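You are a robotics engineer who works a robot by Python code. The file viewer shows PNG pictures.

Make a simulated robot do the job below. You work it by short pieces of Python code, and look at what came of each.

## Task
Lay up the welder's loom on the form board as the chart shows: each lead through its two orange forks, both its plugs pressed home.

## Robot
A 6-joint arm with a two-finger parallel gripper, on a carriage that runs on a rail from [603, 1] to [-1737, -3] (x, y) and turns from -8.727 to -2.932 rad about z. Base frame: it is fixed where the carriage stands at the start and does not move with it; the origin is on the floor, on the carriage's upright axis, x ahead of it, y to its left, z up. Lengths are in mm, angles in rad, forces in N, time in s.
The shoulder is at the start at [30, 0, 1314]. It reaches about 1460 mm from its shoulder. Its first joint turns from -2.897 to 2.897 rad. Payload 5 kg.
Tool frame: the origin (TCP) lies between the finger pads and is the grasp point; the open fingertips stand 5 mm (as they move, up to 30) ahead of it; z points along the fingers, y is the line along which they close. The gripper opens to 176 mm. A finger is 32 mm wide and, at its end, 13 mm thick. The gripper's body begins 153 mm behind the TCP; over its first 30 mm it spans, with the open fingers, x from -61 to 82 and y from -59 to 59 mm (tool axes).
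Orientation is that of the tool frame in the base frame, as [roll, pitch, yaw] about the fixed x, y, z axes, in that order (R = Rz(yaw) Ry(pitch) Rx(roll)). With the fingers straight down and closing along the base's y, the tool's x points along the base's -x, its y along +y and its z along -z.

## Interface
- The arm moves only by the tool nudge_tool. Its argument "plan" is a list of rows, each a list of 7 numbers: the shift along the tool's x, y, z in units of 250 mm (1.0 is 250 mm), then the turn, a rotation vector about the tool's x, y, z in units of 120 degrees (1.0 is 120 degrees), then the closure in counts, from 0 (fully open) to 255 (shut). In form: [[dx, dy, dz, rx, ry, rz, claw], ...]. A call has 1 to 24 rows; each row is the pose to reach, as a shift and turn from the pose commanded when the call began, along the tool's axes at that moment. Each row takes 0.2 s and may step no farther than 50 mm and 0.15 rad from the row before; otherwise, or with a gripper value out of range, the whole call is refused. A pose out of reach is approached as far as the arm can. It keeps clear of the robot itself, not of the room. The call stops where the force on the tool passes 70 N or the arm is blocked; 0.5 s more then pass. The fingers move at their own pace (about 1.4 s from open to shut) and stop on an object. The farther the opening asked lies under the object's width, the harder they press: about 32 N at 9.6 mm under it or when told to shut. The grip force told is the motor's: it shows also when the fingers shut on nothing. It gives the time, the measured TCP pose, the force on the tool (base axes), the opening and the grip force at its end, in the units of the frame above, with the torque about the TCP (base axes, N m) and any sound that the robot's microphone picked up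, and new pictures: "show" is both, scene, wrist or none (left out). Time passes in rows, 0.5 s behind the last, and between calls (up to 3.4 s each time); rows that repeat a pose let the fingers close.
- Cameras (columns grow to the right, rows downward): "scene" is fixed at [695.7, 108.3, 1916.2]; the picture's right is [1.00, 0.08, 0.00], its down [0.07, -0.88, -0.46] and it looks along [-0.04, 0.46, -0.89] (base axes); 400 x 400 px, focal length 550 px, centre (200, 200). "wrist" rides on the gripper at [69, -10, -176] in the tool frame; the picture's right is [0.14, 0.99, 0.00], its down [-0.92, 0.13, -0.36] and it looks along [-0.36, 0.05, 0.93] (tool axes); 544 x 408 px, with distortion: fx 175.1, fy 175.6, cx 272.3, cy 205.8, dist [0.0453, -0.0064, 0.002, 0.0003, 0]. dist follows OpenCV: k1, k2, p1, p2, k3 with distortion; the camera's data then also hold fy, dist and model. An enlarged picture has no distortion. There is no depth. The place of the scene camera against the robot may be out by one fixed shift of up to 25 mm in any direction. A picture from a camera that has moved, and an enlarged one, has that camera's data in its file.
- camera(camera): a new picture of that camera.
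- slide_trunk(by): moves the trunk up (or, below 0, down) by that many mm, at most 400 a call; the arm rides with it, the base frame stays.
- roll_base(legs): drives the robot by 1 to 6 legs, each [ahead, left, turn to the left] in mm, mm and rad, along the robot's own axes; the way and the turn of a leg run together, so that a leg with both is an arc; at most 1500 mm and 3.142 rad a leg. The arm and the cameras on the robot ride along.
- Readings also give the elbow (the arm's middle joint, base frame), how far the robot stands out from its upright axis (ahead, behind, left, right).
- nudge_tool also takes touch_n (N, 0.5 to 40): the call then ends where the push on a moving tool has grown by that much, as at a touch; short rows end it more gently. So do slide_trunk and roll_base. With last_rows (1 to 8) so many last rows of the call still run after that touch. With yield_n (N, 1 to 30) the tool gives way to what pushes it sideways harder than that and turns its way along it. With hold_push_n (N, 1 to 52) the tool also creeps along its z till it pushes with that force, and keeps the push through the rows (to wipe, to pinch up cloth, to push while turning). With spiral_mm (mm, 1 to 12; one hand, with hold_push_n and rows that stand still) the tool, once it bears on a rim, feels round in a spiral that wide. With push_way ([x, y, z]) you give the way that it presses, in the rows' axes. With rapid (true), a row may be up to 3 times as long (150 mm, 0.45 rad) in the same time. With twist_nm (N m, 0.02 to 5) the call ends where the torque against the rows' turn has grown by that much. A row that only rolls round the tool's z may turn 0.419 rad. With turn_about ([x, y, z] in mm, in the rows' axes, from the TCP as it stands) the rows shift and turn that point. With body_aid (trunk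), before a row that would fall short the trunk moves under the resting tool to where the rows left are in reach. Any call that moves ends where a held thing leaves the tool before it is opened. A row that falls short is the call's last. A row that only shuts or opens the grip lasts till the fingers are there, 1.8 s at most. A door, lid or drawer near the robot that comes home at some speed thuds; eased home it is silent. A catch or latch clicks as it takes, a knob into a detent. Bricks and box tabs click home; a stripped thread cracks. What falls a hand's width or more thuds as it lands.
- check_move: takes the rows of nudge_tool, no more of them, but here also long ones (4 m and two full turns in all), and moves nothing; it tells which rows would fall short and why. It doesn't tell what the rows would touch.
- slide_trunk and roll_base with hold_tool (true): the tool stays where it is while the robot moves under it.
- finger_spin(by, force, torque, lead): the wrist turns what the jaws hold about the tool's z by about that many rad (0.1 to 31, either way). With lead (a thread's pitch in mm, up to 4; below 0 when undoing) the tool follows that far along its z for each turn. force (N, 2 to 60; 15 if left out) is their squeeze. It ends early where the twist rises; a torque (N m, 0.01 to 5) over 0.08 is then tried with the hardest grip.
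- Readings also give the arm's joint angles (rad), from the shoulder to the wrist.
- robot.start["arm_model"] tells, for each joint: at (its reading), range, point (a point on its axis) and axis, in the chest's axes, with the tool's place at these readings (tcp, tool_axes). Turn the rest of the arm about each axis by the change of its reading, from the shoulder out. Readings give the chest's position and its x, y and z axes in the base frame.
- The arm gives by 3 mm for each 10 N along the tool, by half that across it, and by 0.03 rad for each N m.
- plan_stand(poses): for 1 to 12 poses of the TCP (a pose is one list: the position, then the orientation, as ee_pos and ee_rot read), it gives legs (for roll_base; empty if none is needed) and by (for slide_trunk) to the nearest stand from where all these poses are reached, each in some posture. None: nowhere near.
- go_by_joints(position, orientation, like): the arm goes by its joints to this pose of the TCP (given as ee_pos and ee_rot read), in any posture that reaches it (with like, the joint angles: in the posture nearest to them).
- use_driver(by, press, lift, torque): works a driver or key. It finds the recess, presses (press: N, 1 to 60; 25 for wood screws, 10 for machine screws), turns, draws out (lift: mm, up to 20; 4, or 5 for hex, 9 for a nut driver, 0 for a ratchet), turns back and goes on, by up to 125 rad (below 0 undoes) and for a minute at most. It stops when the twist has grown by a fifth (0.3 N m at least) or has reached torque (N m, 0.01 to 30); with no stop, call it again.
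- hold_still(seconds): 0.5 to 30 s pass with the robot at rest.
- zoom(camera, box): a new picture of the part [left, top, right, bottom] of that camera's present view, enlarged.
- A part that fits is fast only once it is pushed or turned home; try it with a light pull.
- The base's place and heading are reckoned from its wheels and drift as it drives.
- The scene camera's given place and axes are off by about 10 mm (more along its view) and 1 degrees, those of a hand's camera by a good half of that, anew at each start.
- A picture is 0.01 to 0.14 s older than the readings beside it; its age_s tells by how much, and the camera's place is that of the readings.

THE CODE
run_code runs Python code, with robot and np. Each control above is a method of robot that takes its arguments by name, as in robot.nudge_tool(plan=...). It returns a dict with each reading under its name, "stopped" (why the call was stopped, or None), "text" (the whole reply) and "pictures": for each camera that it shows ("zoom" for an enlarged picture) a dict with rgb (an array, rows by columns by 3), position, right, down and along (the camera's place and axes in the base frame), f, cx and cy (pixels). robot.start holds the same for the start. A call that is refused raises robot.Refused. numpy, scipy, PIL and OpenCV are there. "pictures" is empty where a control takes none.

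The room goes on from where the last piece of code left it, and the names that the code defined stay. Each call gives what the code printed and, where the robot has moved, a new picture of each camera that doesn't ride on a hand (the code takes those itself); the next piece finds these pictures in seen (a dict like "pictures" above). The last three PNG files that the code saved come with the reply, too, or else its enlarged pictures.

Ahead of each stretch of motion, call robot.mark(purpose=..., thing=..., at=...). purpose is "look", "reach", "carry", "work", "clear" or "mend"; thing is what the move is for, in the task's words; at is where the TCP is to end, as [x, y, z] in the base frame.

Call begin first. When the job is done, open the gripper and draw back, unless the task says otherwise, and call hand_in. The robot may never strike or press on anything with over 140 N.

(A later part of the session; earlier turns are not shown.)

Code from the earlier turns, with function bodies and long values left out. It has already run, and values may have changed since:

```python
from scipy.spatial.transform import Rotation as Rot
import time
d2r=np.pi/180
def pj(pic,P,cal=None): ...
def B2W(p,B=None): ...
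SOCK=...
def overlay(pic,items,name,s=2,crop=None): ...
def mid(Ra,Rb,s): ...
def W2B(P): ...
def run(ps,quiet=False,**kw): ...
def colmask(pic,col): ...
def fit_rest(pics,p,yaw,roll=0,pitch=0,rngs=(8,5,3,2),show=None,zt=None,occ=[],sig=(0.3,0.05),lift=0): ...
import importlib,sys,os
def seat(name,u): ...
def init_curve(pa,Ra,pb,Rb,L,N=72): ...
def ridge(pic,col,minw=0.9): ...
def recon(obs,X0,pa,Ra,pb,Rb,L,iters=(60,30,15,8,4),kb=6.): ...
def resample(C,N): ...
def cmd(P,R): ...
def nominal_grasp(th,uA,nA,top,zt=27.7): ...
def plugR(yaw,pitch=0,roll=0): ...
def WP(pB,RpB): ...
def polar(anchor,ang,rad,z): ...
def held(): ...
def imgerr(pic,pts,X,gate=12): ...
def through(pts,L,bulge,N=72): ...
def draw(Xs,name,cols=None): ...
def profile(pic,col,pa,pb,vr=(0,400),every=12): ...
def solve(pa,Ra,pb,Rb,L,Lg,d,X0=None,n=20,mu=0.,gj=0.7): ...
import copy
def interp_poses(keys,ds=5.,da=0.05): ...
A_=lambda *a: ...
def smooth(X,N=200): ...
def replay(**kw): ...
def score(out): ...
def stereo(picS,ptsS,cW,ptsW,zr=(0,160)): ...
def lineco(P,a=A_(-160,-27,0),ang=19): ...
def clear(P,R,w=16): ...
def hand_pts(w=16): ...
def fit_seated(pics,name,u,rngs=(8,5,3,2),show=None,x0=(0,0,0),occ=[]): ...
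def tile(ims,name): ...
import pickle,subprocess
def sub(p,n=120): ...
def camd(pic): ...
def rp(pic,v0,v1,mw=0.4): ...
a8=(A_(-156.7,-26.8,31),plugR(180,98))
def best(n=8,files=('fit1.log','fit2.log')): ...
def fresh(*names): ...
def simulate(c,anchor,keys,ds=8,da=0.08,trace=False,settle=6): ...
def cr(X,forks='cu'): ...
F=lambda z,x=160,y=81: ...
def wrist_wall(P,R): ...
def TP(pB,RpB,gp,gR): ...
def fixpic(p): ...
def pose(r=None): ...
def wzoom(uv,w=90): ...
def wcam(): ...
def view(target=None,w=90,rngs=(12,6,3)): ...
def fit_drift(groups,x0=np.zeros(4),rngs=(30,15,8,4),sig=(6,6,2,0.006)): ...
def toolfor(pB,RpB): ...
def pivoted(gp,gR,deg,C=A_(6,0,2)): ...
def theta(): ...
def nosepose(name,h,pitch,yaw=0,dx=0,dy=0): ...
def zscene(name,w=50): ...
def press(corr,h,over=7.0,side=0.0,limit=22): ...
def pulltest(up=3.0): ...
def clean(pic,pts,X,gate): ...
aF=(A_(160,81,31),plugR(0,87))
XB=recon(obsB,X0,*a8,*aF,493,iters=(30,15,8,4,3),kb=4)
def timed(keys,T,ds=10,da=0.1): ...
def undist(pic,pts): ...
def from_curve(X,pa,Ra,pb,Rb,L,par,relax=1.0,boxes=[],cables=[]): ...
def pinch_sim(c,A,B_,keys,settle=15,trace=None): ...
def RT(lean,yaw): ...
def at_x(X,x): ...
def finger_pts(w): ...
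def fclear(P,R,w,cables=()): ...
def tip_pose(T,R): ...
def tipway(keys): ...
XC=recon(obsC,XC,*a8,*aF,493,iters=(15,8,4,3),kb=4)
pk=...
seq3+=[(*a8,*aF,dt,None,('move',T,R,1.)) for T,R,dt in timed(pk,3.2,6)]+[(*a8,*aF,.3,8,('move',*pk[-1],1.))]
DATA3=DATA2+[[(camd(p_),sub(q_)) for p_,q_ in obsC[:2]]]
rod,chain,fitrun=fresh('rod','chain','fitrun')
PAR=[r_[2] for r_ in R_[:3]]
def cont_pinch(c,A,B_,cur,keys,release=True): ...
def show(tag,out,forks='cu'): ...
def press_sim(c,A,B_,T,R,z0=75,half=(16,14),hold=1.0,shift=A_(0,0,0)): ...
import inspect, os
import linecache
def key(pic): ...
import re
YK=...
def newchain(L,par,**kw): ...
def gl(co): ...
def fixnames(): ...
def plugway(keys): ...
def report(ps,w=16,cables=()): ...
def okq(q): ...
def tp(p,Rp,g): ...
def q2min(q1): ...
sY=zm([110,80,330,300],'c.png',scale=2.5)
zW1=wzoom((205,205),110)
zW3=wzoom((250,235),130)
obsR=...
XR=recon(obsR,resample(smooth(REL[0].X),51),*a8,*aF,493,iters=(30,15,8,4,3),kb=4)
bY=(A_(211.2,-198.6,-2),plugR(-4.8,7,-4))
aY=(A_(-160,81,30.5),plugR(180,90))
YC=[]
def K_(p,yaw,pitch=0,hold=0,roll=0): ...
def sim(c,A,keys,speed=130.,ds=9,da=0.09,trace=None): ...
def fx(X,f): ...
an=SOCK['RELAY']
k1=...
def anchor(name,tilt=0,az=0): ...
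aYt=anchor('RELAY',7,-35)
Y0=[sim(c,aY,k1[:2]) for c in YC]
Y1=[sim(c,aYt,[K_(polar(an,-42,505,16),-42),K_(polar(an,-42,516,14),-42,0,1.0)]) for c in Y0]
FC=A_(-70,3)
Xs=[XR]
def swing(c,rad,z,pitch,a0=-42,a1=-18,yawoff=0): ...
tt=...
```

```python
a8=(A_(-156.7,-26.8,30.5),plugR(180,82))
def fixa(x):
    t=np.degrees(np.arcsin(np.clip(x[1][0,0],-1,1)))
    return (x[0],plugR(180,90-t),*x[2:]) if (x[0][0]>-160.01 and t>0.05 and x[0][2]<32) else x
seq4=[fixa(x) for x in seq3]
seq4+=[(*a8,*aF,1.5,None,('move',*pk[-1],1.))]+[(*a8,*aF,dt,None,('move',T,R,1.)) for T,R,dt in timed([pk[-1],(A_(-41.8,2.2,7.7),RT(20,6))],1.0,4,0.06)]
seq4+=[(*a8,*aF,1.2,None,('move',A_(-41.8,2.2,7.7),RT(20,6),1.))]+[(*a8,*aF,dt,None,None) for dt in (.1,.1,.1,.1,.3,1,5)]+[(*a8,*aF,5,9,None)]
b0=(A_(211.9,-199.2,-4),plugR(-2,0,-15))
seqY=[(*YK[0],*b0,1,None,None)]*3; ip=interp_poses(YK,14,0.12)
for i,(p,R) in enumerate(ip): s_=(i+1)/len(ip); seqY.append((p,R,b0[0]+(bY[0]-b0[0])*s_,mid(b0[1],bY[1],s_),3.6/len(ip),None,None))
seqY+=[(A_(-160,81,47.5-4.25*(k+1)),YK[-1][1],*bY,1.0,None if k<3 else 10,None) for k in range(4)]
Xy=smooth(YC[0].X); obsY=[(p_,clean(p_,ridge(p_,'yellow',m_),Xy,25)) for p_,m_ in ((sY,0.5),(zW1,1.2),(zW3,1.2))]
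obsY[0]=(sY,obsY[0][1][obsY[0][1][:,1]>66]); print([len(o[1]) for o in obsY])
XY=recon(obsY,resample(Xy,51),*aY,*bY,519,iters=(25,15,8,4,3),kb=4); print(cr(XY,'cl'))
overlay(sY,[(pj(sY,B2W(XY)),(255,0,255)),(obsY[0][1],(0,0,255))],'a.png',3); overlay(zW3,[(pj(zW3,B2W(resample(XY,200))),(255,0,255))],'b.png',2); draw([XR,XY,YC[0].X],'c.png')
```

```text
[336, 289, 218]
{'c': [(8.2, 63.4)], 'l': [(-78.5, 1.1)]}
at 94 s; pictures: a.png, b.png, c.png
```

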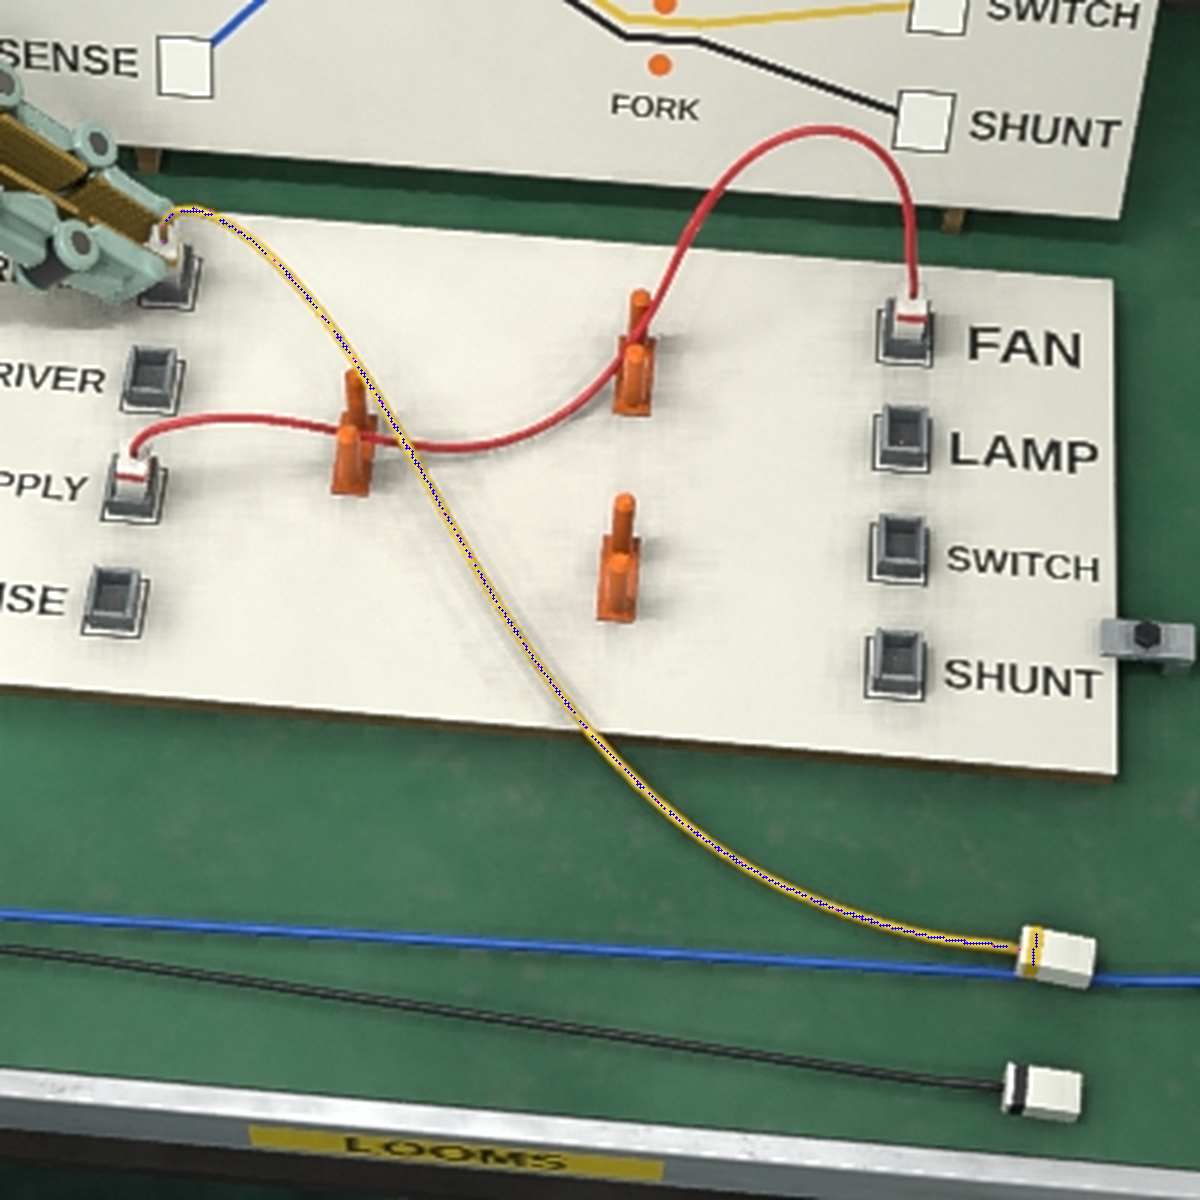

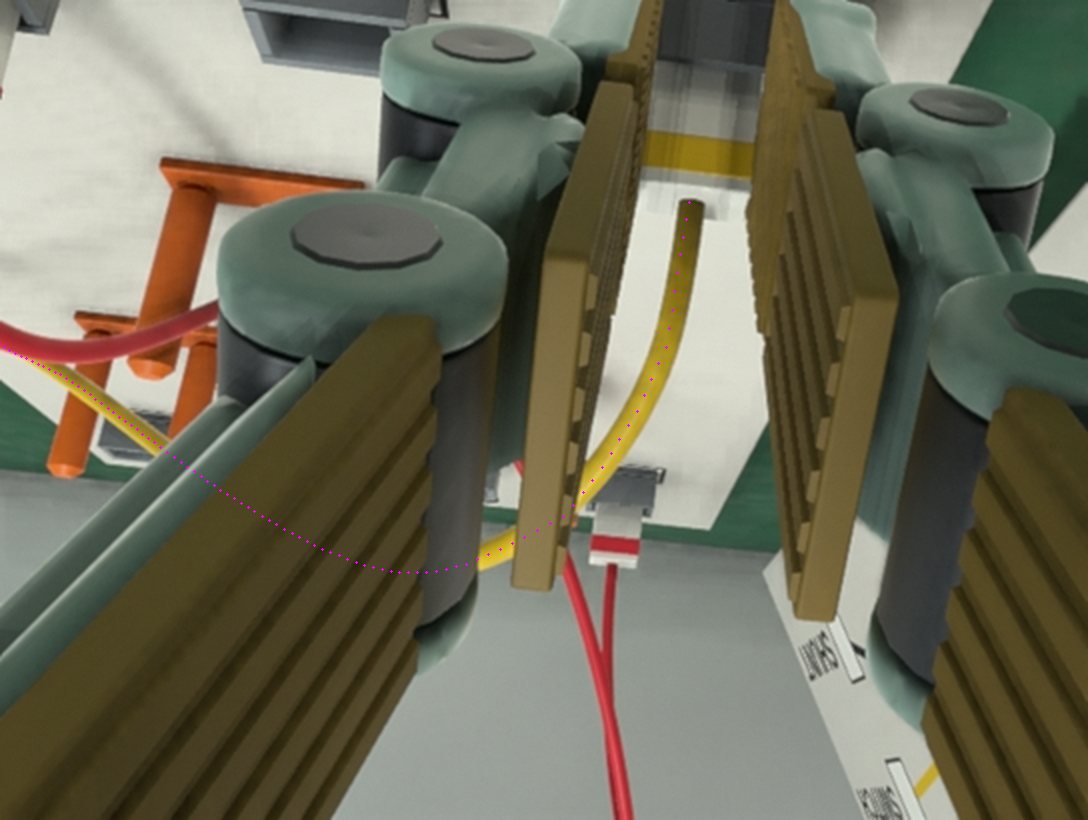

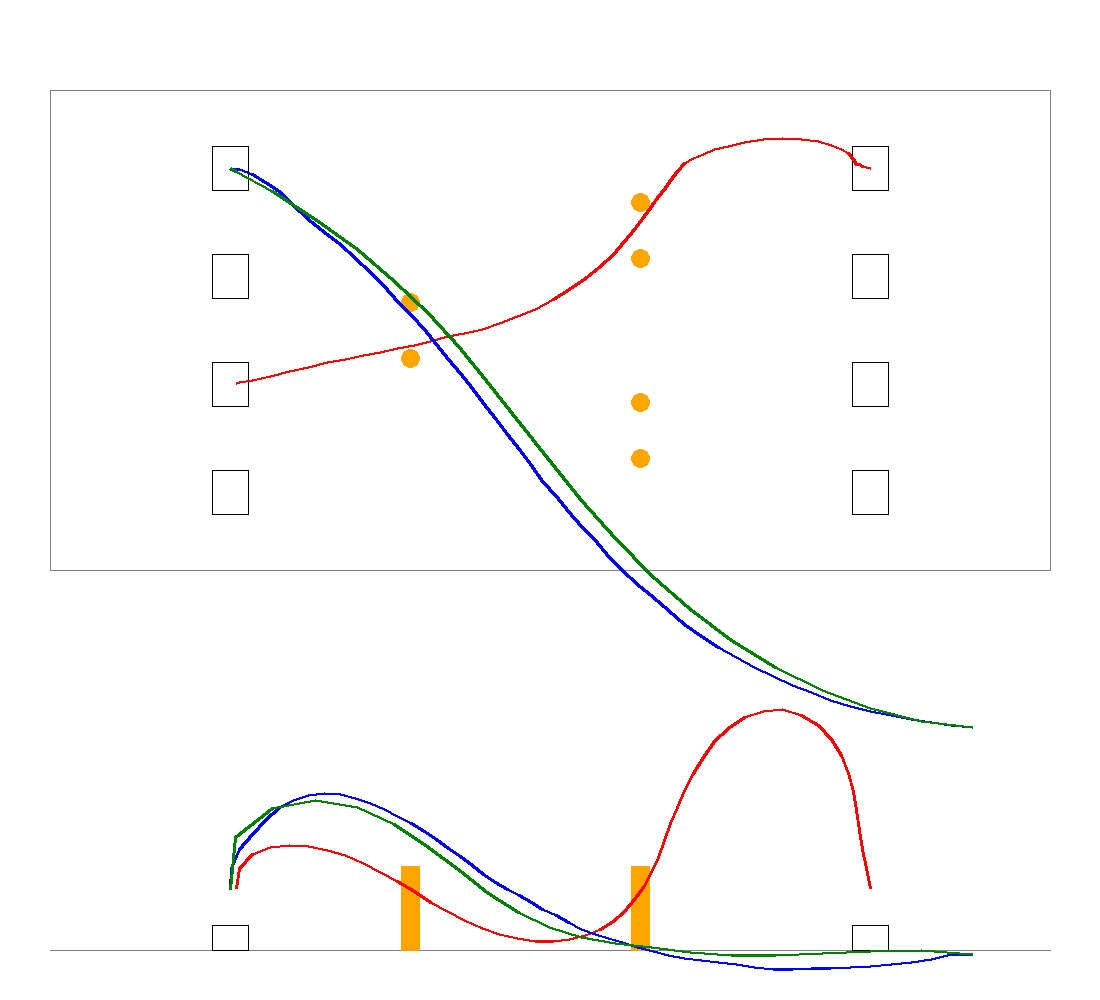

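```python
XR=recon(obsR,XR,*a8,*aF,493,iters=(8,4,3),kb=4)
pickle.dump((DATA3,[(493,seq4),(519,seqY)],{7:XB,8:XC,9:XR,10:XY}),open('fit2.pkl','wb'))
open('fitrun2.py','w').write('''
import os; os.environ['OMP_NUM_THREADS']='1'; os.environ['OPENBLAS_NUM_THREADS']='1'
import numpy as np,pickle,sys,chain,json
from scipy.interpolate import CubicSpline
from scipy.spatial import cKDTree
DATA,EXP,TRUE=pickle.load(open('fit2.pkl','rb'))
def dense(c):
    X=c.X; t=np.arange(len(X)); return CubicSpline(t,X)(np.linspace(0,t[-1],900))
def err(c,k):
    C=dense(c); e=[]
    if k in TRUE: return float(cKDTree(C).query(TRUE[k])[0].mean())
    for (o,A,f,cx,cy),pts in DATA[k]:
        q=(C-o)@A; uv=np.c_[cx+f*q[:,0]/q[:,2],cy+f*q[:,1]/q[:,2]]; d,i=cKDTree(uv).query(pts); e.append(np.minimum(d*q[i,2]/f,25).mean())
    return float(np.mean(e))
def make(L0,dL=0,div=1,**kw):
    kw=dict(kw); kw['ky']/=div
    return chain.Chain(L0+dL,n=int(round(L0/25.95*div)),sub=3 if div==1 else 2,**kw)
def ev(full=False,stop=1e9,**kw):
    e=[];out=[]
    for L0,seq in EXP[::-1]:
        c=make(L0,**kw); c.boxes=[(np.array([160,81,6.25]),np.eye(3),np.array([9.3,11.3,6.25]))]; idx=None; Xs=[]
        for pa,Ra,pb,Rb,dt,k,pin in seq:
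            if pin is None: c.pins=[]; idx=None
            else:
                _,T,R,s=pin
                if idx is None:
                    loc=(c.Pprev-T)@R; idx=[int(np.argmin(abs(loc[:,0]-x)+.3*abs(loc[:,1])+.3*abs(loc[:,2]))) for x in(12,-12)]; L0=loc[idx].copy(); L1=L0*[1,0,0]+[0,0,-4.5]
                c.pins=[(i,T+R@l,np.eye(3)) for i,l in zip(idx,L0+(L1-L0)*s)]
            c.step(pa,Ra,pb,Rb,iters=12,dt=dt)
            if k is not None:
                e.append(round(err(c,k),2)); Xs.append(c.X.copy())
                if sum(e)+1.2*(12-len(e))>stop: return e+[12.]*(12-len(e))
        out.append((c,Xs))
    return (e,out) if full else e
lg=np.log
F=dict(Lg=(85,140,0),ky=(.05,.6,1),kend=(.8,8,1),kyend=(.3,2,1),tau=(.05,5,1),keep=(.4,1,0),gj=(.4,2.5,1),dL=(-3,3,0),mu=(.2,1.,0),M0=(20,2000,1))
def enc(kw): return np.array([(lg(kw[k]/lo)/lg(hi/lo) if l else (kw[k]-lo)/(hi-lo)) for k,(lo,hi,l) in F.items()])
if __name__=='__main__':
    div=float(sys.argv[1]); div=1 if div==1 else div; rng=np.random.default_rng(int(sys.argv[3])); hist=[]; n=len(F)
    x0=enc(dict(Lg=103,ky=.28,kend=3 if div==1 else 2,kyend=.75,tau=.5,keep=.75,gj=1.4,dL=0,mu=.45,M0=60))
    for it in range(int(sys.argv[2])):
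        if it<30: x=np.clip(x0+rng.normal(size=n)*0.17*(it>0),0,1)
        else:
            top=sorted(hist,key=lambda h:h[0])[:10]; a=top[int(rng.integers(10)*rng.random())][1]; b,c=[top[i][1] for i in rng.choice(10,2,replace=False)]
            x=np.clip(a+0.6*(b-c)*(rng.random(n)<.7)+rng.normal(size=n)*0.05,0,1)
        kw={k:(float(np.exp(lg(lo)+(lg(hi)-lg(lo))*u)) if l else float(lo+(hi-lo)*u)) for (k,(lo,hi,l)),u in zip(F.items(),x)}; kw['div']=div
        try: e=ev(stop=70 if it<30 else top[-1][0],**kw)
        except Exception: continue
        hist.append((sum(e),x)); open('fit2_%s.log'%sys.argv[1],'a').write(json.dumps([round(sum(e),2),e,{k:round(float(v),3) for k,v in kw.items()}])+'\\n')
''')
rod,chain,fitrun2=fresh('rod','chain','fitrun2')
procs=[subprocess.Popen([sys.executable,'fitrun2.py',f,'900','1']) for f in '12']
time.sleep(280); best(3,['fit2_1.log']); best(3,['fit2_2.log'])
```

```text
70
[45.14, [5.13, 2.49, 2.52, 2.4, 2.39, 1.73, 1.69, 3.45, 6.28, 6.37, 6.48, 4.21], {'Lg': 106.0, 'ky': 0.198, 'kend': 3.995, 'kyend': 0.638, 'tau': 0.995, 'keep': 0.641, 'gj': 1.861, 'dL': -0.02, 'mu': 0.28, 'M0': 46.927, 'div': 1.0}]
[48.63, [5.47, 2.72, 3.62, 3.26, 2.02, 1.65, 2.19, 3.51, 3.51, 5.97, 9.14, 5.57], {'Lg': 116.773, 'ky': 0.2, 'kend': 3.069, 'kyend': 1.239, 'tau': 0.77, 'keep': 0.8, 'gj': 1.37, 'dL': -1.021, 'mu': 0.466, 'M0': 57.461, 'div': 1.0}]
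[49.54, [5.97, 2.51, 3.65, 3.37, 2.12, 1.58, 1.62, 3.33, 3.61, 5.77, 10.56, 5.45], {'Lg': 115.82, 'ky': 0.202, 'kend': 3.327, 'kyend': 1.172, 'tau': 0.582, 'keep': 0.796, 'gj': 1.321, 'dL': -1.039, 'mu': 0.457, 'M0': 56.032, 'div': 1.0}]
50
[55.1, [6.19, 1.75, 2.04, 2.04, 1.86, 1.31, 3.75, 5.7, 2.18, 9.03, 13.3, 5.95], {'Lg': 98.708, 'ky': 0.47, 'kend': 2.915, 'kyend': 0.313, 'tau': 0.517, 'keep': 0.585, 'gj': 1.978, 'dL': 0.171, 'mu': 0.525, 'M0': 26.062, 'div': 2.0}]
[76.87, [4.03, 5.3, 3.9, 3.9, 2.4, 0.44, 2.18, 4.22, 4.71, 6.48, 6.33, 32.98], {'Lg': 100.477, 'ky': 0.418, 'kend': 3.1, 'kyend': 0.389, 'tau': 0.728, 'keep': 0.635, 'gj': 2.5, 'dL': -2.227, 'mu': 0.506, 'M0': 31.621, 'div': 2.0}]
[80.95, [9.3, 5.65, 0.99, 0.99, 2.23, 1.19, 3.61, 5.97, 2.54, 15.16, 20.06, 13.26], {'Lg': 95.068, 'ky': 0.499, 'kend': 2.761, 'kyend': 0.421, 'tau': 0.549, 'keep': 0.552, 'gj': 1.626, 'dL': -0.223, 'mu': 0.505, 'M0': 26.126, 'div': 2.0}]
at 94 s; pictures: none, as the robot has not moved
```

```python
time.sleep(290); best(3,['fit2_1.log']); best(3,['fit2_2.log']);
```

```text
142
[36.87, [4.94, 2.02, 2.15, 2.24, 2.9, 1.25, 1.1, 3.33, 2.06, 4.53, 6.12, 4.23], {'Lg': 103.318, 'ky': 0.3, 'kend': 3.523, 'kyend': 0.916, 'tau': 0.862, 'keep': 0.773, 'gj': 1.372, 'dL': -1.005, 'mu': 0.552, 'M0': 67.404, 'div': 1.0}]
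[36.98, [4.73, 1.16, 3.26, 2.95, 2.06, 1.36, 1.1, 2.66, 1.24, 4.35, 7.25, 4.86], {'Lg': 110.467, 'ky': 0.271, 'kend': 3.987, 'kyend': 0.793, 'tau': 0.736, 'keep': 0.762, 'gj': 0.912, 'dL': -0.89, 'mu': 0.667, 'M0': 84.307, 'div': 1.0}]
[37.25, [4.68, 1.13, 2.26, 2.2, 2.45, 1.42, 1.18, 2.9, 2.61, 3.98, 8.05, 4.39], {'Lg': 106.824, 'ky': 0.283, 'kend': 3.591, 'kyend': 0.763, 'tau': 0.936, 'keep': 0.78, 'gj': 1.385, 'dL': -0.535, 'mu': 0.569, 'M0': 92.496, 'div': 1.0}]
92
[37.02, [4.2, 4.5, 3.26, 3.15, 3.15, 0.75, 1.04, 1.38, 3.4, 2.12, 5.83, 4.24], {'Lg': 96.897, 'ky': 0.485, 'kend': 3.599, 'kyend': 0.342, 'tau': 0.571, 'keep': 0.727, 'gj': 2.5, 'dL': -2.879, 'mu': 0.535, 'M0': 34.007, 'div': 2.0}]
[41.54, [6.07, 1.47, 1.05, 1.04, 3.58, 0.85, 1.33, 1.69, 2.43, 4.58, 12.87, 4.58], {'Lg': 93.985, 'ky': 0.435, 'kend': 3.304, 'kyend': 0.412, 'tau': 0.473, 'keep': 0.682, 'gj': 2.308, 'dL': -2.036, 'mu': 0.493, 'M0': 23.748, 'div': 2.0}]
[49.99, [6.48, 2.25, 3.38, 3.27, 3.06, 0.53, 0.99, 1.37, 2.71, 9.29, 12.35, 4.31], {'Lg': 95.931, 'ky': 0.515, 'kend': 4.36, 'kyend': 0.3, 'tau': 0.67, 'keep': 0.753, 'gj': 2.209, 'dL': -2.3, 'mu': 0.624, 'M0': 31.232, 'div': 2.0}]
at 94 s; pictures: none, as the robot has not moved
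```

```python
time.sleep(290); best(3,['fit2_1.log']); best(3,['fit2_2.log']);
```

```text
218
[36.87, [4.94, 2.02, 2.15, 2.24, 2.9, 1.25, 1.1, 3.33, 2.06, 4.53, 6.12, 4.23], {'Lg': 103.318, 'ky': 0.3, 'kend': 3.523, 'kyend': 0.916, 'tau': 0.862, 'keep': 0.773, 'gj': 1.372, 'dL': -1.005, 'mu': 0.552, 'M0': 67.404, 'div': 1.0}]
[36.98, [4.73, 1.16, 3.26, 2.95, 2.06, 1.36, 1.1, 2.66, 1.24, 4.35, 7.25, 4.86], {'Lg': 110.467, 'ky': 0.271, 'kend': 3.987, 'kyend': 0.793, 'tau': 0.736, 'keep': 0.762, 'gj': 0.912, 'dL': -0.89, 'mu': 0.667, 'M0': 84.307, 'div': 1.0}]
[37.25, [4.68, 1.13, 2.26, 2.2, 2.45, 1.42, 1.18, 2.9, 2.61, 3.98, 8.05, 4.39], {'Lg': 106.824, 'ky': 0.283, 'kend': 3.591, 'kyend': 0.763, 'tau': 0.936, 'keep': 0.78, 'gj': 1.385, 'dL': -0.535, 'mu': 0.569, 'M0': 92.496, 'div': 1.0}]
137
[35.57, [5.37, 4.2, 1.14, 1.3, 3.63, 1.46, 3.28, 2.92, 2.88, 3.45, 3.6, 2.34], {'Lg': 97.77, 'ky': 0.422, 'kend': 2.834, 'kyend': 0.361, 'tau': 0.4, 'keep': 0.735, 'gj': 2.5, 'dL': -2.816, 'mu': 0.575, 'M0': 21.21, 'div': 2.0}]
[36.4, [7.79, 1.79, 1.99, 1.62, 3.15, 1.11, 1.65, 0.93, 2.06, 5.34, 5.17, 3.8], {'Lg': 99.222, 'ky': 0.429, 'kend': 2.894, 'kyend': 0.326, 'tau': 0.427, 'keep': 0.719, 'gj': 1.965, 'dL': -3.0, 'mu': 0.57, 'M0': 21.827, 'div': 2.0}]
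[37.02, [4.2, 4.5, 3.26, 3.15, 3.15, 0.75, 1.04, 1.38, 3.4, 2.12, 5.83, 4.24], {'Lg': 96.897, 'ky': 0.485, 'kend': 3.599, 'kyend': 0.342, 'tau': 0.571, 'keep': 0.727, 'gj': 2.5, 'dL': -2.879, 'mu': 0.535, 'M0': 34.007, 'div': 2.0}]
at 94 s; pictures: none, as the robot has not moved
```

```python
open('loom.py','w').write('''
import numpy as np,copy
from scipy.spatial.transform import Rotation as Rot
from scipy.linalg import cho_factor,cho_solve
from chain import skew,FLIP,I3
def prepare(s,dt):
    s.dt=dt; pa,Ra=s.A; pb,Rb=s.B if s.B is not None else (None,None)
    s.pa,s.Ra=np.array(pa,float),Ra; th=s.th.copy()
    if hasattr(s,'R'): th[0]=Rot.from_matrix((Ra@FLIP).T@s.R[0]).as_rotvec()
    K=s.k[1,1]; kc=max(s.k[1,1]*s.l/26/40,300.); kp=kc*2; kr=K*60; wp=s.l/s.sub; s.kc=kc
    X,R,P=s.fk(th); Pp=P.copy() if s.Pprev is None else s.Pprev
    d,nn=s.sdf(Pp); fn=kc*np.maximum(-d[:s.nfix],0); lam=np.minimum(fn.sum(0),3000)*s.mu; nf=nn[fn.argmax(0),np.arange(len(P))]; Pt=I3-nf[:,:,None]*nf[:,None,:]
    eps=0.04; kv=0.02; dy=s.M0*s.mend/(K*12)+1e-9
    def en(th,grad=False):
        X,R,P=s.fk(th); d,nn=s.sdf(P); pen=np.maximum(-d,0); u=np.einsum('ijk,ik->ij',Pt,P-Pp); un=np.sqrt((u*u).sum(1)+eps**2); dt=th-s.slip; dn=np.maximum(np.abs(dt),dy)
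        V=0.5*(s.k*(th-s.rest)**2).sum()+wp*P[:,2].sum()+0.5*kc*(pen**2).sum()+(lam*un).sum()+(s.M0*s.mend*(0.5*dt*dt/dn+0.5*dn)).sum()+0.5*kv*((P-Pp)**2).sum()
        if pb is not None:
            ep=X[-1]-pb; er=Rot.from_matrix(R[-1]@Rb.T).as_rotvec(); V+=0.5*kp*ep@ep+0.5*kr*er@er
        for i,q,W in s.pins: V+=0.5*kp*(P[i]-q)@W@(P[i]-q)
        if not grad: return V,X
        a=np.linalg.norm(th,axis=1)[:,None,None]+1e-9; Sk=skew(th); Jr=I3-(1-np.cos(a))/a**2*Sk+(a-np.sin(a))/a**3*Sk@Sk; W=R@Jr
        J=-(skew(P[:,None]-X[None])@W[None])*s.mask[:,:,None,None]; J=J.transpose(0,2,1,3).reshape(len(P),3,-1); Jw=W.transpose(1,0,2).reshape(3,-1)
        f=-kc*(pen[...,None]*nn).sum(0)+(lam/un)[:,None]*u+kv*(P-Pp); f[:,2]+=wp
        Hn=kc*np.einsum('ci,cij,cik->ijk',(d<0.01)*1.,nn,nn)+(lam/un)[:,None,None]*Pt+kv*I3
        for i,q,Wp in s.pins: f[i]+=kp*Wp@(P[i]-q); Hn[i]+=kp*Wp
        if pb is not None: f[-1]+=kp*ep; Hn[-1]+=kp*I3; s.fend=-kp*ep; s.tend=-kr*er
        Jf=J.reshape(-1,J.shape[2]); g=Jf.T@f.ravel()+(s.k*(th-s.rest)+s.M0*s.mend*dt/dn).ravel(); H=Jf.T@(Hn@J).reshape(-1,J.shape[2])+np.diag((s.k+s.M0*s.mend/dn*np.where(dn>dy*1.001,0.35,1)).ravel())
        if pb is not None: g+=kr*Jw.T@er; H+=kr*Jw.T@Jw
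        return V,X,g,H,np.concatenate([np.zeros((1,3,J.shape[2])),J[s.sub-1::s.sub]])
    return th,en,(X if not hasattr(s,'X') else s.X)
def finish(s,th):
    K=s.k[1,1]; s.th=th; s.X,s.R,s.Pprev=s.fk(th); dy=s.M0*s.mend/(K*12); s.slip=th-np.clip(th-s.slip,-dy,dy)
    e=(th*s.keep-s.rest)[:,1:]; m=np.linalg.norm(e,axis=1)[:,None]; ky=s.ky*np.ones((s.n+1,1)); ky[[0,-1]]*=s.kyend; s.rest[:,1:]+=e*np.maximum(1-ky/(m+1e-9),0)*(1-np.exp(-s.dt/s.tau))
def segseg(X,Y,I,J):
    p,q=X[I],Y[J]; u,v=X[I+1]-p,Y[J+1]-q; r=p-q; a=(u*u).sum(1);e=(v*v).sum(1);f=(v*r).sum(1);c=(u*r).sum(1);b=(u*v).sum(1)
    s=np.clip((b*f-c*e)/(a*e-b*b+1e-6),0,1); t=np.clip((b*s+f)/e,0,1); s=np.clip((b*t-c)/a,0,1); D=r+s[:,None]*u-t[:,None]*v; d=np.linalg.norm(D,axis=1)+1e-9
    return s,t,d,D/d[:,None]
def near(X,Y,m):
    a=(X[1:]+X[:-1])/2;b=(Y[1:]+Y[:-1])/2; l=np.linalg.norm(X[1]-X[0])
    return np.nonzero(np.linalg.norm(a[:,None]-b[None],axis=2)<l+m)
def step(cs,dt=0.1,iters=14):
    pre=[prepare(c,dt) for c in cs]; ths=[p[0] for p in pre]; o=np.r_[0,np.cumsum([t.size for t in ths])]; kc=cs[0].kc*1.5; mu=cs[0].mu; eps=0.04
    prs=[]; fr=[]
    for i in range(len(cs)):
        for j in range(i+1,len(cs)):
            I,J=near(pre[i][2],pre[j][2],25)
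            if not len(I): continue
            s,t,d,n=segseg(pre[i][2],pre[j][2],I,J); k=d<25; prs.append((i,j,I[k],J[k]))
            for m in np.nonzero(d<4)[0]: fr.append((i,j,I[m],J[m],s[m],t[m],d[m]*n[m],I3-np.outer(n[m],n[m]),mu*min(kc*(4-d[m]),3000)))
    def tot(ths,grad=False):
        r=[p[1](t,grad) for p,t in zip(pre,ths)]; V=sum(x[0] for x in r)
        if grad:
            g=np.concatenate([x[2] for x in r]); H=np.zeros((o[-1],o[-1]))
            for k,x in enumerate(r): H[o[k]:o[k+1],o[k]:o[k+1]]=x[3]
            def jac(i,j,a,b,s,t):
                Jc=np.zeros((3,o[-1])); Jc[:,o[i]:o[i+1]]=(1-s)*r[i][4][a]+s*r[i][4][a+1]; Jc[:,o[j]:o[j+1]]=-(1-t)*r[j][4][b]-t*r[j][4][b+1]; return Jc
        for i,j,I,J in prs:
            if not len(I): continue
            s,t,d,n=segseg(r[i][1],r[j][1],I,J); pen=np.maximum(4-d,0); V+=0.5*kc*(pen**2).sum()
            if grad:
                for m in np.nonzero(d<4.01)[0]: w=n[m]@jac(i,j,I[m],J[m],s[m],t[m]); g-=kc*pen[m]*w; H+=kc*np.outer(w,w)
        for i,j,a,b,s,t,D0,Pt,lam in fr:
            X,Y=r[i][1],r[j][1]; u=Pt@((1-s)*X[a]+s*X[a+1]-(1-t)*Y[b]-t*Y[b+1]-D0); un=np.sqrt(u@u+eps**2); V+=lam*un
            if grad: Jc=Pt@jac(i,j,a,b,s,t); g+=lam/un*u@Jc; H+=lam/un*Jc.T@Jc
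        return (V,g,H,[x[4] for x in r]) if grad else V
    for it in range(iters):
        V,g,H,Js=tot(ths,True); dx=-np.linalg.solve(H,g); mx=max(np.abs(Jn@dx[o[k]:o[k+1]]).max() for k,Jn in enumerate(Js))
        if mx<0.01 and np.abs(dx).max()<3e-4: break
        a=min(1,2.2/mx); nw=lambda a:[t+a*dx[o[k]:o[k+1]].reshape(-1,3) for k,t in enumerate(ths)]
        for k in range(7):
            if tot(nw(a))<V: break
            a*=0.4
        ths=nw(a)
    for c,t in zip(cs,ths): finish(c,t)
''')
time.sleep(240); best(3,['fit2_1.log']); best(3,['fit2_2.log']); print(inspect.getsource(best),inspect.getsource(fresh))
```

```text
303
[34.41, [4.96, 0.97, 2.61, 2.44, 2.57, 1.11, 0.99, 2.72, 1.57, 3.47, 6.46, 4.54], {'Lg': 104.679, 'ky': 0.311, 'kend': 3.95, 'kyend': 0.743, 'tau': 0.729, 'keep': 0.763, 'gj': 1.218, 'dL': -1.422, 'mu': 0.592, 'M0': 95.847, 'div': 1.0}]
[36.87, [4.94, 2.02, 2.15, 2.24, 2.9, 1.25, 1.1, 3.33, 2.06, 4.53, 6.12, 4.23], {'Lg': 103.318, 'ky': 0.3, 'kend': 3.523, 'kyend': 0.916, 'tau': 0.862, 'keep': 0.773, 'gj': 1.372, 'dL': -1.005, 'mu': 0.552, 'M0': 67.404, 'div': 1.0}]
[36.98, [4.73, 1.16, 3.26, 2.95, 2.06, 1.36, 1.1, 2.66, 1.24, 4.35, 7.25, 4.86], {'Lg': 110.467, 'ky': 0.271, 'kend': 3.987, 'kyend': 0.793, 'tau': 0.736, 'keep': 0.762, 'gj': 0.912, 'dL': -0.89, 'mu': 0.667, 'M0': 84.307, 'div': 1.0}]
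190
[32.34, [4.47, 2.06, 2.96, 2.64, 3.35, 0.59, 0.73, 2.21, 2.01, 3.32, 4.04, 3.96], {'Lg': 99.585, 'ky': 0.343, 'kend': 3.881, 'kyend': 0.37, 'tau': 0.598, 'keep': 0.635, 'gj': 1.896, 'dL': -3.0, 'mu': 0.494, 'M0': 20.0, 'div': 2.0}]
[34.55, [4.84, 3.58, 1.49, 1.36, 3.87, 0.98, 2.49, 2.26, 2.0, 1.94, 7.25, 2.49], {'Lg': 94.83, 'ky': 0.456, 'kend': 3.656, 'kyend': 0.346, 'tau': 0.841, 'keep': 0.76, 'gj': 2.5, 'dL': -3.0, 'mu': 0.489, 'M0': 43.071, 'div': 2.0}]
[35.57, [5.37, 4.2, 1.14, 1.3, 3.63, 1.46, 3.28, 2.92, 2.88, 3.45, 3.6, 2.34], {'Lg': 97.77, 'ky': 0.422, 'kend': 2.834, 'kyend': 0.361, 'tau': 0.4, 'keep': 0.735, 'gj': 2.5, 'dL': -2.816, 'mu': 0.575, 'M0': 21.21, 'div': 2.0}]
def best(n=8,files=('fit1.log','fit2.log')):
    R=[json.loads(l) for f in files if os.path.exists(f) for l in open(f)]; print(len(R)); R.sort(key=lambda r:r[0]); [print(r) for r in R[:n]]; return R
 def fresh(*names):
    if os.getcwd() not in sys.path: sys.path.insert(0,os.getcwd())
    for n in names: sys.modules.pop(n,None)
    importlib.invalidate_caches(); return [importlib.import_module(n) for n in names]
at 94 s; pictures: none, as the robot has not moved
```

```python
time.sleep(290); best(3,['fit2_1.log']); best(3,['fit2_2.log'])
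```

```text
376
[34.41, [4.96, 0.97, 2.61, 2.44, 2.57, 1.11, 0.99, 2.72, 1.57, 3.47, 6.46, 4.54], {'Lg': 104.679, 'ky': 0.311, 'kend': 3.95, 'kyend': 0.743, 'tau': 0.729, 'keep': 0.763, 'gj': 1.218, 'dL': -1.422, 'mu': 0.592, 'M0': 95.847, 'div': 1.0}]
[34.43, [4.38, 1.98, 2.42, 2.31, 2.49, 1.24, 1.39, 2.41, 1.69, 3.52, 6.62, 3.98], {'Lg': 107.086, 'ky': 0.308, 'kend': 3.705, 'kyend': 0.7, 'tau': 0.428, 'keep': 0.755, 'gj': 1.341, 'dL': -0.806, 'mu': 0.536, 'M0': 93.165, 'div': 1.0}]
[34.46, [4.63, 1.12, 3.45, 3.15, 2.18, 1.21, 1.42, 2.31, 1.49, 3.8, 6.32, 3.38], {'Lg': 109.827, 'ky': 0.284, 'kend': 4.056, 'kyend': 0.643, 'tau': 0.49, 'keep': 0.748, 'gj': 0.895, 'dL': -1.101, 'mu': 0.696, 'M0': 76.693, 'div': 1.0}]
239
[32.34, [4.47, 2.06, 2.96, 2.64, 3.35, 0.59, 0.73, 2.21, 2.01, 3.32, 4.04, 3.96], {'Lg': 99.585, 'ky': 0.343, 'kend': 3.881, 'kyend': 0.37, 'tau': 0.598, 'keep': 0.635, 'gj': 1.896, 'dL': -3.0, 'mu': 0.494, 'M0': 20.0, 'div': 2.0}]
[34.45, [4.14, 1.35, 3.13, 2.84, 2.86, 0.38, 0.66, 1.97, 1.66, 4.57, 6.94, 3.95], {'Lg': 100.449, 'ky': 0.377, 'kend': 4.45, 'kyend': 0.454, 'tau': 0.474, 'keep': 0.678, 'gj': 1.707, 'dL': -1.308, 'mu': 0.413, 'M0': 20.0, 'div': 2.0}]
[34.55, [4.84, 3.58, 1.49, 1.36, 3.87, 0.98, 2.49, 2.26, 2.0, 1.94, 7.25, 2.49], {'Lg': 94.83, 'ky': 0.456, 'kend': 3.656, 'kyend': 0.346, 'tau': 0.841, 'keep': 0.76, 'gj': 2.5, 'dL': -3.0, 'mu': 0.489, 'M0': 43.071, 'div': 2.0}]
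at 94 s; pictures: none, as the robot has not moved
```

```python
[p_.kill() for p_ in procs]
rod,chain,fitrun2,loom=fresh('rod','chain','fitrun2','loom')
B1=best(0,['fit2_1.log']); B2=best(0,['fit2_2.log']); PAR2=[B1[0][2],B1[2][2],B2[0][2]]
WORLD=[]
for kw in PAR2:
    e,out=fitrun2.ev(full=True,**kw); cy,cr_=out[0][0],out[1][0]
    cy.A,cy.B=aY,bY; cr_.A,cr_.B=a8,aF
    for c in (cy,cr_): c.boxes=[]; c.pins=[]; c.cables=[]
    w=[cr_,cy]; t0=time.time()
    for k in range(4): loom.step(w,0.5)
    WORLD.append(w); print(fx(cr_.X,'cu'),fx(cy.X,'cl'),time.time()-t0)
def arcpt(c,a):
    C=resample(smooth(c.X) if not isinstance(c,np.ndarray) else c,520); L_=np.r_[0,np.cumsum(np.linalg.norm(np.diff(C,axis=0),axis=1))]
    g=lambda s:np.array([np.interp(s,L_,C[:,k]) for k in range(3)]); t=g(a+12)-g(a-12)
    return g(a),np.degrees(np.arctan2(-t[2],np.hypot(t[0],t[1]))),np.degrees(np.arctan2(t[1],t[0]))
def wpinch(w,k,a,keys,dh=4.5,release=True,R0=None,tool=True):
    "pinch chain k at arc a; keys (fingertip,R,duration)"
    w=copy.deepcopy(w); c=w[k]; p,sl_,hd_=arcpt(c,a); R=RT(sl_,hd_) if R0 is None else R0; T=p+dh*R[:,2]
    sa=(np.arange(len(c.Pprev))+1)*c.l/c.sub; idx=[int(np.argmin(abs(sa-a-d))) for d in(-12,12)]; loc=(c.Pprev[idx]-T)@R; loc[:,1]=0; prev=(T,R); c.start=prev
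    def put(t,r_,dt):
        c.pins=[(i,t+r_@l,np.eye(3)) for i,l in zip(idx,loc)]
        for o_ in w:
            if o_ is not c: o_.moving=[(t-r_[:,2]*30,r_,A_(16,15,30))] if tool else []
        loom.step(w,dt)
    put(T,R,0.4)
    for T1,R1,dur in keys:
        ip=interp_poses([prev,(T1,R1)],5,0.1); ip=ip if len(ip)>1 else ip*2
        for t,r_ in ip: put(t,r_,dur/len(ip))
        prev=(T1,R1)
    for o_ in w: o_.held=o_.X.copy()
    if release:
        for o_ in w: o_.pins=[]; o_.moving=[]
        for dt in [0.1]*6+[1]*2: loom.step(w,dt,20)
    return w
for a in (60,75,90,105,120): print(a,arcpt(XY,a),arcpt(WORLD[0][1],a))
Xs=[]; t0=time.time()
for a,s_,lean,yaw in [(75,55,0,-42),(90,65,0,-42),(105,70,0,-40),(120,75,0,-40),(105,80,15,-38)]:
    T=polar(SOCK['RELAY'],-43,s_,3+16*np.sin(lean*d2r)); out=[wpinch(w,1,a,[(T,RT(lean,yaw),1.2),(T,RT(lean,yaw),0.8)]) for w in WORLD[::2]]
    print(a,s_,lean,[(fx(w[1].held,'c'),fx(w[1].X,'c'),'red',fx(w[0].X,'cu')) for w in out]); Xs+=[out[0][1].X]
print(time.time()-t0); draw([out[0][0].X]+Xs+[out[0][1].held],'a.png')
```

```text
382
243
c[[-7.5, 30.8]] u[[4.7, 23.3]] c[[2.8, 57.2]] l[[-74.7, -0.2]] 0.05282855033874512
c[[-7.2, 31.1]] u[[4.5, 22.8]] c[[6.7, 58.4]] l[[-75.0, -0.2]] 0.061928749084472656
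c[[-7.2, 32.7]] u[[8.7, 39.9]] c[[3.9, 57.0]] l[[-78.2, -0.5]] 0.13677525520324707
60 (array([-129.79,   63.57,   73.93]), np.float64(-20.57511523849418), np.float64(-42.79669063133607)) (array([-135.1 ,   62.95,   72.82]), np.float64(-14.310824108978563), np.float64(-37.5931832774822))
75 (array([-118.99,   53.88,   77.52]), np.float64(-7.312007392596704), np.float64(-39.77578858875213)) (array([-123.52,   53.7 ,   74.95]), np.float64(-3.222179746307428), np.float64(-39.48325654904102))
90 (array([-107.29,   44.56,   77.74]), np.float64(4.087158525486137), np.float64(-39.716828269402576)) (array([-112.1 ,   44.  ,   74.59]), np.float64(5.140328743135499), np.float64(-41.16445476827778))
105 (array([-96.17,  34.79,  75.44]), np.float64(12.705759508301547), np.float64(-43.25675275616017)) (array([-101.08,   34.09,   72.31]), np.float64(11.821189441971725), np.float64(-42.797098855009025))
120 (array([-85.85,  24.68,  71.42]), np.float64(17.1239134659242), np.float64(-45.075723719632755)) (array([-90.59,  24.09,  68.5 ]), np.float64(17.06665445276089), np.float64(-44.393579109814866))
75 55 0 [('c[[0.3, 20.8]]', 'c[[-0.9, 30.2]]', 'red', 'c[[-7.9, 25.9]] u[[4.8, 25.9]]'), ('c[[3.4, 13.8]]', 'c[[5.6, 36.0]]', 'red', 'c[[6.7, 31.2]] u[[79.4, 44.4]]')]
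90 65 0 [('c[[2.9, 14.8]]', 'c[[6.3, 25.2]]', 'red', 'c[[-8.3, 21.6]] u[[4.9, 27.2]]'), ('c[[1.8, 13.9]]', 'c[[6.7, 39.9]]', 'red', 'c[[6.6, 35.1]] u[[84.2, 41.3]]')]
105 70 0 [('c[[1.0, 12.9]]', 'c[[4.8, 27.9]]', 'red', 'c[[-8.2, 23.2]] u[[5.0, 27.6]]'), ('c[[2.3, 13.5]]', 'c[[6.2, 38.8]]', 'red', 'c[[6.6, 34.0]] u[[83.6, 42.3]]')]
120 75 0 [('c[[0.5, 11.9]]', 'c[[4.6, 29.6]]', 'red', 'c[[-7.9, 25.0]] u[[5.1, 27.7]]'), ('c[[2.3, 11.6]]', 'c[[8.7, 40.8]]', 'red', 'c[[6.6, 35.6]] u[[84.6, 40.9]]')]
105 80 15 [('c[[3.1, 7.9]]', 'c[[1.4, 41.7]]', 'red', 'c[[-7.6, 27.2]] u[[5.0, 27.7]]'), ('c[[2.6, 11.0]]', 'c[[1.9, 44.1]]', 'red', 'c[[6.5, 37.7]] u[[85.5, 39.2]]')]
27.785599946975708
at 94 s; pictures: a.png
```

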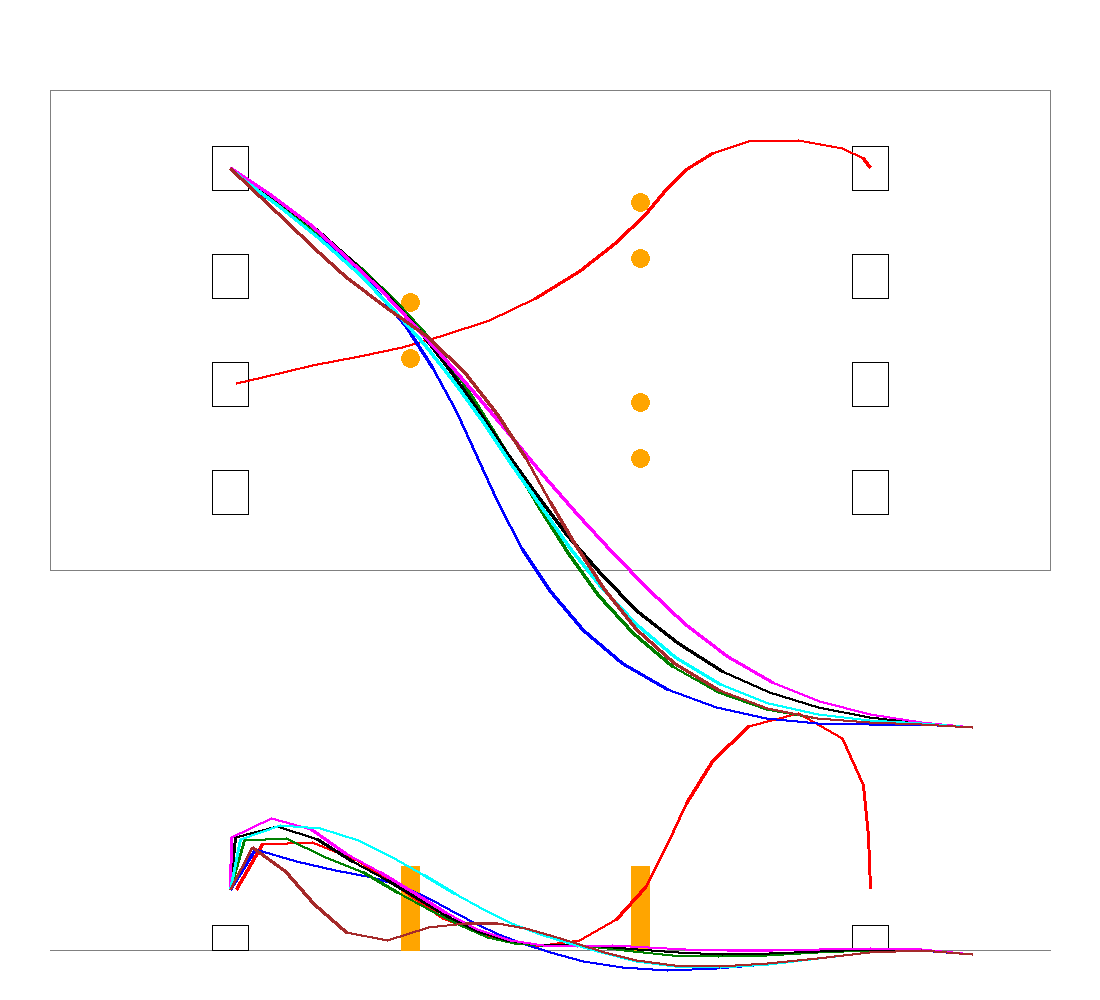

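```python
rng=np.random.default_rng(0); RES=[]; t0=time.time()
def trial(w,a,s_,z,lean,hold=0.8,ang=-42):
    T=polar(SOCK['RELAY'],ang,s_,z+16*abs(np.sin(lean*d2r))); o=wpinch([w[1]],0,a,[(T,RT(lean,ang),1.2),(T,RT(lean,ang),hold)]); return o[0]
while time.time()-t0<270:
    a=rng.uniform(45,150); s_=rng.uniform(28,min(88,a)); z=3 if rng.random()<.5 else rng.uniform(3,40); lean=rng.uniform(-10,65)
    c=trial(WORLD[0],a,s_,z,lean); k=cr(c.X,'c')['c'][0]; RES.append((k[1],k[0],a,s_,z,lean,c))
RES.sort(key=lambda r:r[0]); print(len(RES))
for r_ in RES[:25]: print(np.round(r_[:6],0),np.linalg.norm(r_[6].rest[:7,1:],axis=1))
draw([r_[6].X for r_ in RES[:6]]+[RES[0][6].held],'a.png')
```

```text
381
[  4.   4. 109.  29.   3.   2.] [0.   1.3  0.68 0.6  0.09 0.   0.  ]
[  5.   4. 105.  34.   3.  -4.] [0.   1.27 0.61 0.54 0.11 0.   0.  ]
[ 5.  5. 82. 28.  3. 25.] [0.01 1.49 0.18 0.29 0.   0.   0.  ]
[  5.   4. 108.  30.   3. -10.] [0.   1.3  0.67 0.63 0.09 0.   0.  ]
[ 6.  5. 82. 29. 12. 10.] [0.04 1.57 0.17 0.35 0.   0.   0.  ]
[  7.   6. 102.  46.   3.  -8.] [0.   1.33 0.37 0.6  0.   0.   0.  ]
[ 7.  7. 86. 31.  3. -6.] [0.   1.31 0.37 0.56 0.   0.   0.  ]
[ 7.  6. 95. 41.  3.  7.] [0.   1.25 0.36 0.44 0.   0.   0.  ]
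[  8.   5. 110.  51.  12.   1.] [0.   1.03 0.61 0.31 0.16 0.   0.  ]
[  9.   4. 105.  37.   3.  23.] [0.   0.96 0.74 0.25 0.13 0.   0.  ]
[ 9.  7. 95. 36.  3. 19.] [0.   1.17 0.47 0.43 0.   0.   0.  ]
[  9.   4. 102.  50.   4.   2.] [0.   1.26 0.33 0.44 0.   0.   0.  ]
[10. -2. 73. 30.  3. -5.] [0.49 1.41 0.54 0.33 0.   0.   0.  ]
[ 10.   5. 113.  41.   3.  -1.] [0.   0.75 0.71 0.   0.52 0.   0.  ]
[11. -1. 75. 35.  3. -9.] [0.52 1.36 0.58 0.32 0.   0.   0.  ]
[ 12.   7. 123.  40.   3.   3.] [0.   0.7  0.84 0.02 0.57 0.   0.  ]
[ 12.   4. 102.  29.  17.  -2.] [0.01 1.16 0.8  0.77 0.   0.   0.  ]
[12.  6. 99. 42.  3. 19.] [0.   1.12 0.46 0.31 0.01 0.   0.  ]
[13.  4. 65. 31.  3. 41.] [0.26 1.21 0.01 0.12 0.   0.   0.  ]
[ 13.   4. 112.  44.   3.  -9.] [0.   0.73 0.7  0.   0.52 0.   0.  ]
[13.  4. 69. 33.  3. 34.] [0.21 1.25 0.02 0.06 0.   0.   0.  ]
[ 13.   4. 100.  33.  24. -10.] [0.02 1.   0.87 0.73 0.   0.   0.  ]
[13.  2. 70. 32.  3.  7.] [0.42 1.34 0.43 0.03 0.   0.   0.  ]
[ 14.   6. 105.  46.   3.  18.] [0.   0.95 0.56 0.09 0.17 0.   0.  ]
[ 14. -62.  49.  40.   3.  -4.] [1.13 0.42 0.51 0.   0.   0.   0.  ]
at 94 s; pictures: a.png
```

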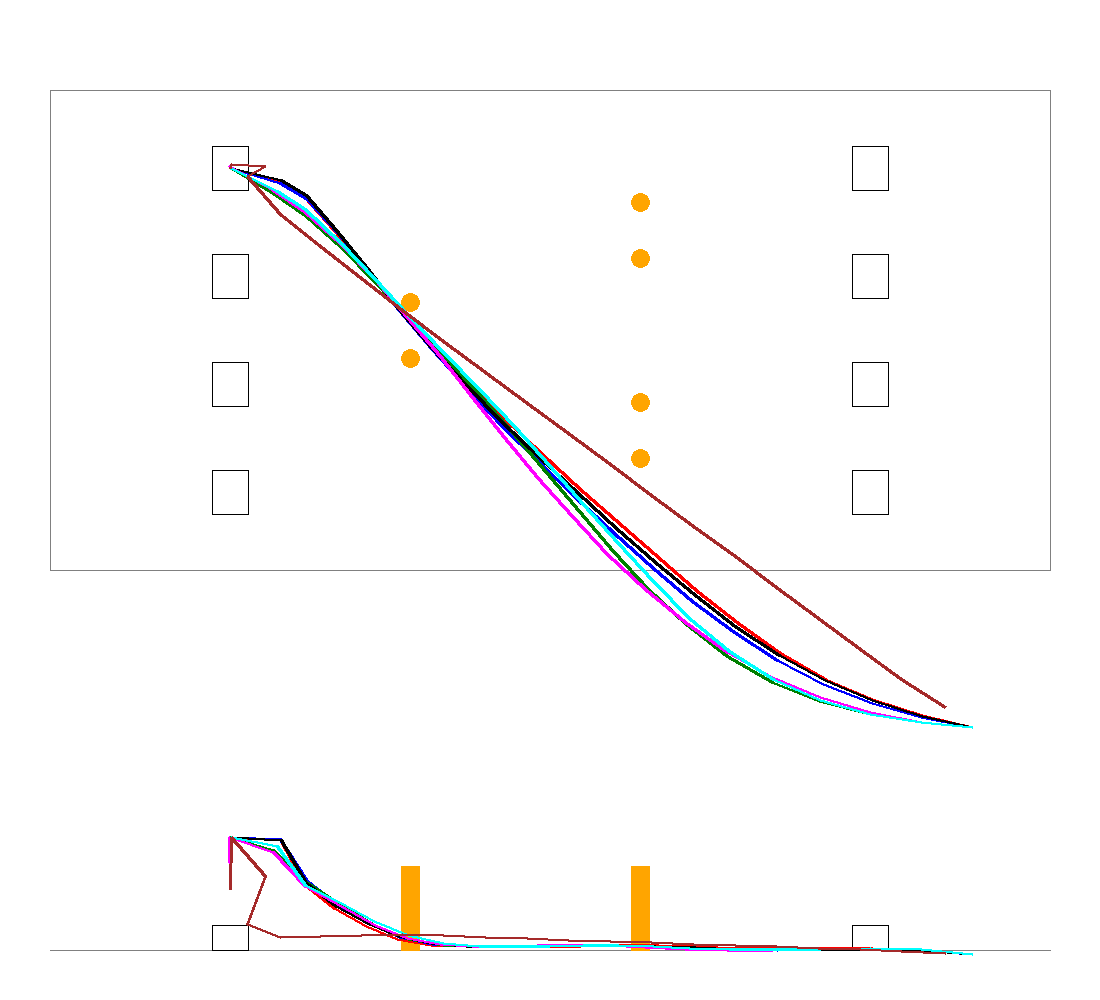

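```python
def world(kw):
    e,out=fitrun2.ev(full=True,**kw); cy,cr_=out[0][0],out[1][0]; cy.A,cy.B=aY,bY; cr_.A,cr_.B=a8,aF
    for c in (cy,cr_): c.boxes=[]; c.pins=[]; c.cables=[]
    w=[cr_,cy]
    for k in range(4): loom.step(w,0.5)
    print(sum(e),fx(cr_.X,'cu'),fx(cy.X,'cl')); return w
W2=[world(r_[2]) for r_ in B2[1:6]]
for w in [WORLD[0],WORLD[2]]+W2[:2]:
    print([ (a,s_,l_,cr(trial(w,a,s_,3,l_).X,'c')['c'][0][1]) for a,s_,l_ in [(100,48,0),(95,42,5),(85,35,0),(90,42,20),(110,50,0),(85,48,0)]])
```

```text
40.81 c[[-7.2, 27.5]] u[[-16.6, 46.2]] c[[-2.9, 55.0]] l[[-84.0, -2.3]]
35.8 c[[-7.7, 31.3]] u[[5.3, 33.9]] c[[3.4, 52.5]] l[[-83.6, -2.0]]
32.99 c[[-7.2, 32.3]] u[[6.8, 36.1]] c[[-1.2, 53.4]] l[[-83.8, -2.1]]
44.4 c[[-7.7, 26.9]] u[[11.1, 44.4]] c[[7.6, 55.9]] l[[-84.0, -2.0]]
31.99 c[[-7.7, 32.0]] u[[8.5, 41.2]] c[[1.4, 56.3]] l[[-83.7, -2.2]]
[(100, 48, 0, 9.1), (95, 42, 5, 8.0), (85, 35, 0, 8.7), (90, 42, 20, 19.1), (110, 50, 0, 8.9), (85, 48, 0, 11.7)]
[(100, 48, 0, 23.7), (95, 42, 5, 14.3), (85, 35, 0, 16.1), (90, 42, 20, 26.0), (110, 50, 0, 19.8), (85, 48, 0, 17.9)]
[(100, 48, 0, 18.4), (95, 42, 5, 16.1), (85, 35, 0, 10.6), (90, 42, 20, 21.2), (110, 50, 0, 20.5), (85, 48, 0, 17.3)]
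[(100, 48, 0, 18.9), (95, 42, 5, 15.3), (85, 35, 0, 11.6), (90, 42, 20, 15.6), (110, 50, 0, 14.4), (85, 48, 0, 17.2)]
at 94 s; pictures: none, as the robot has not moved
```

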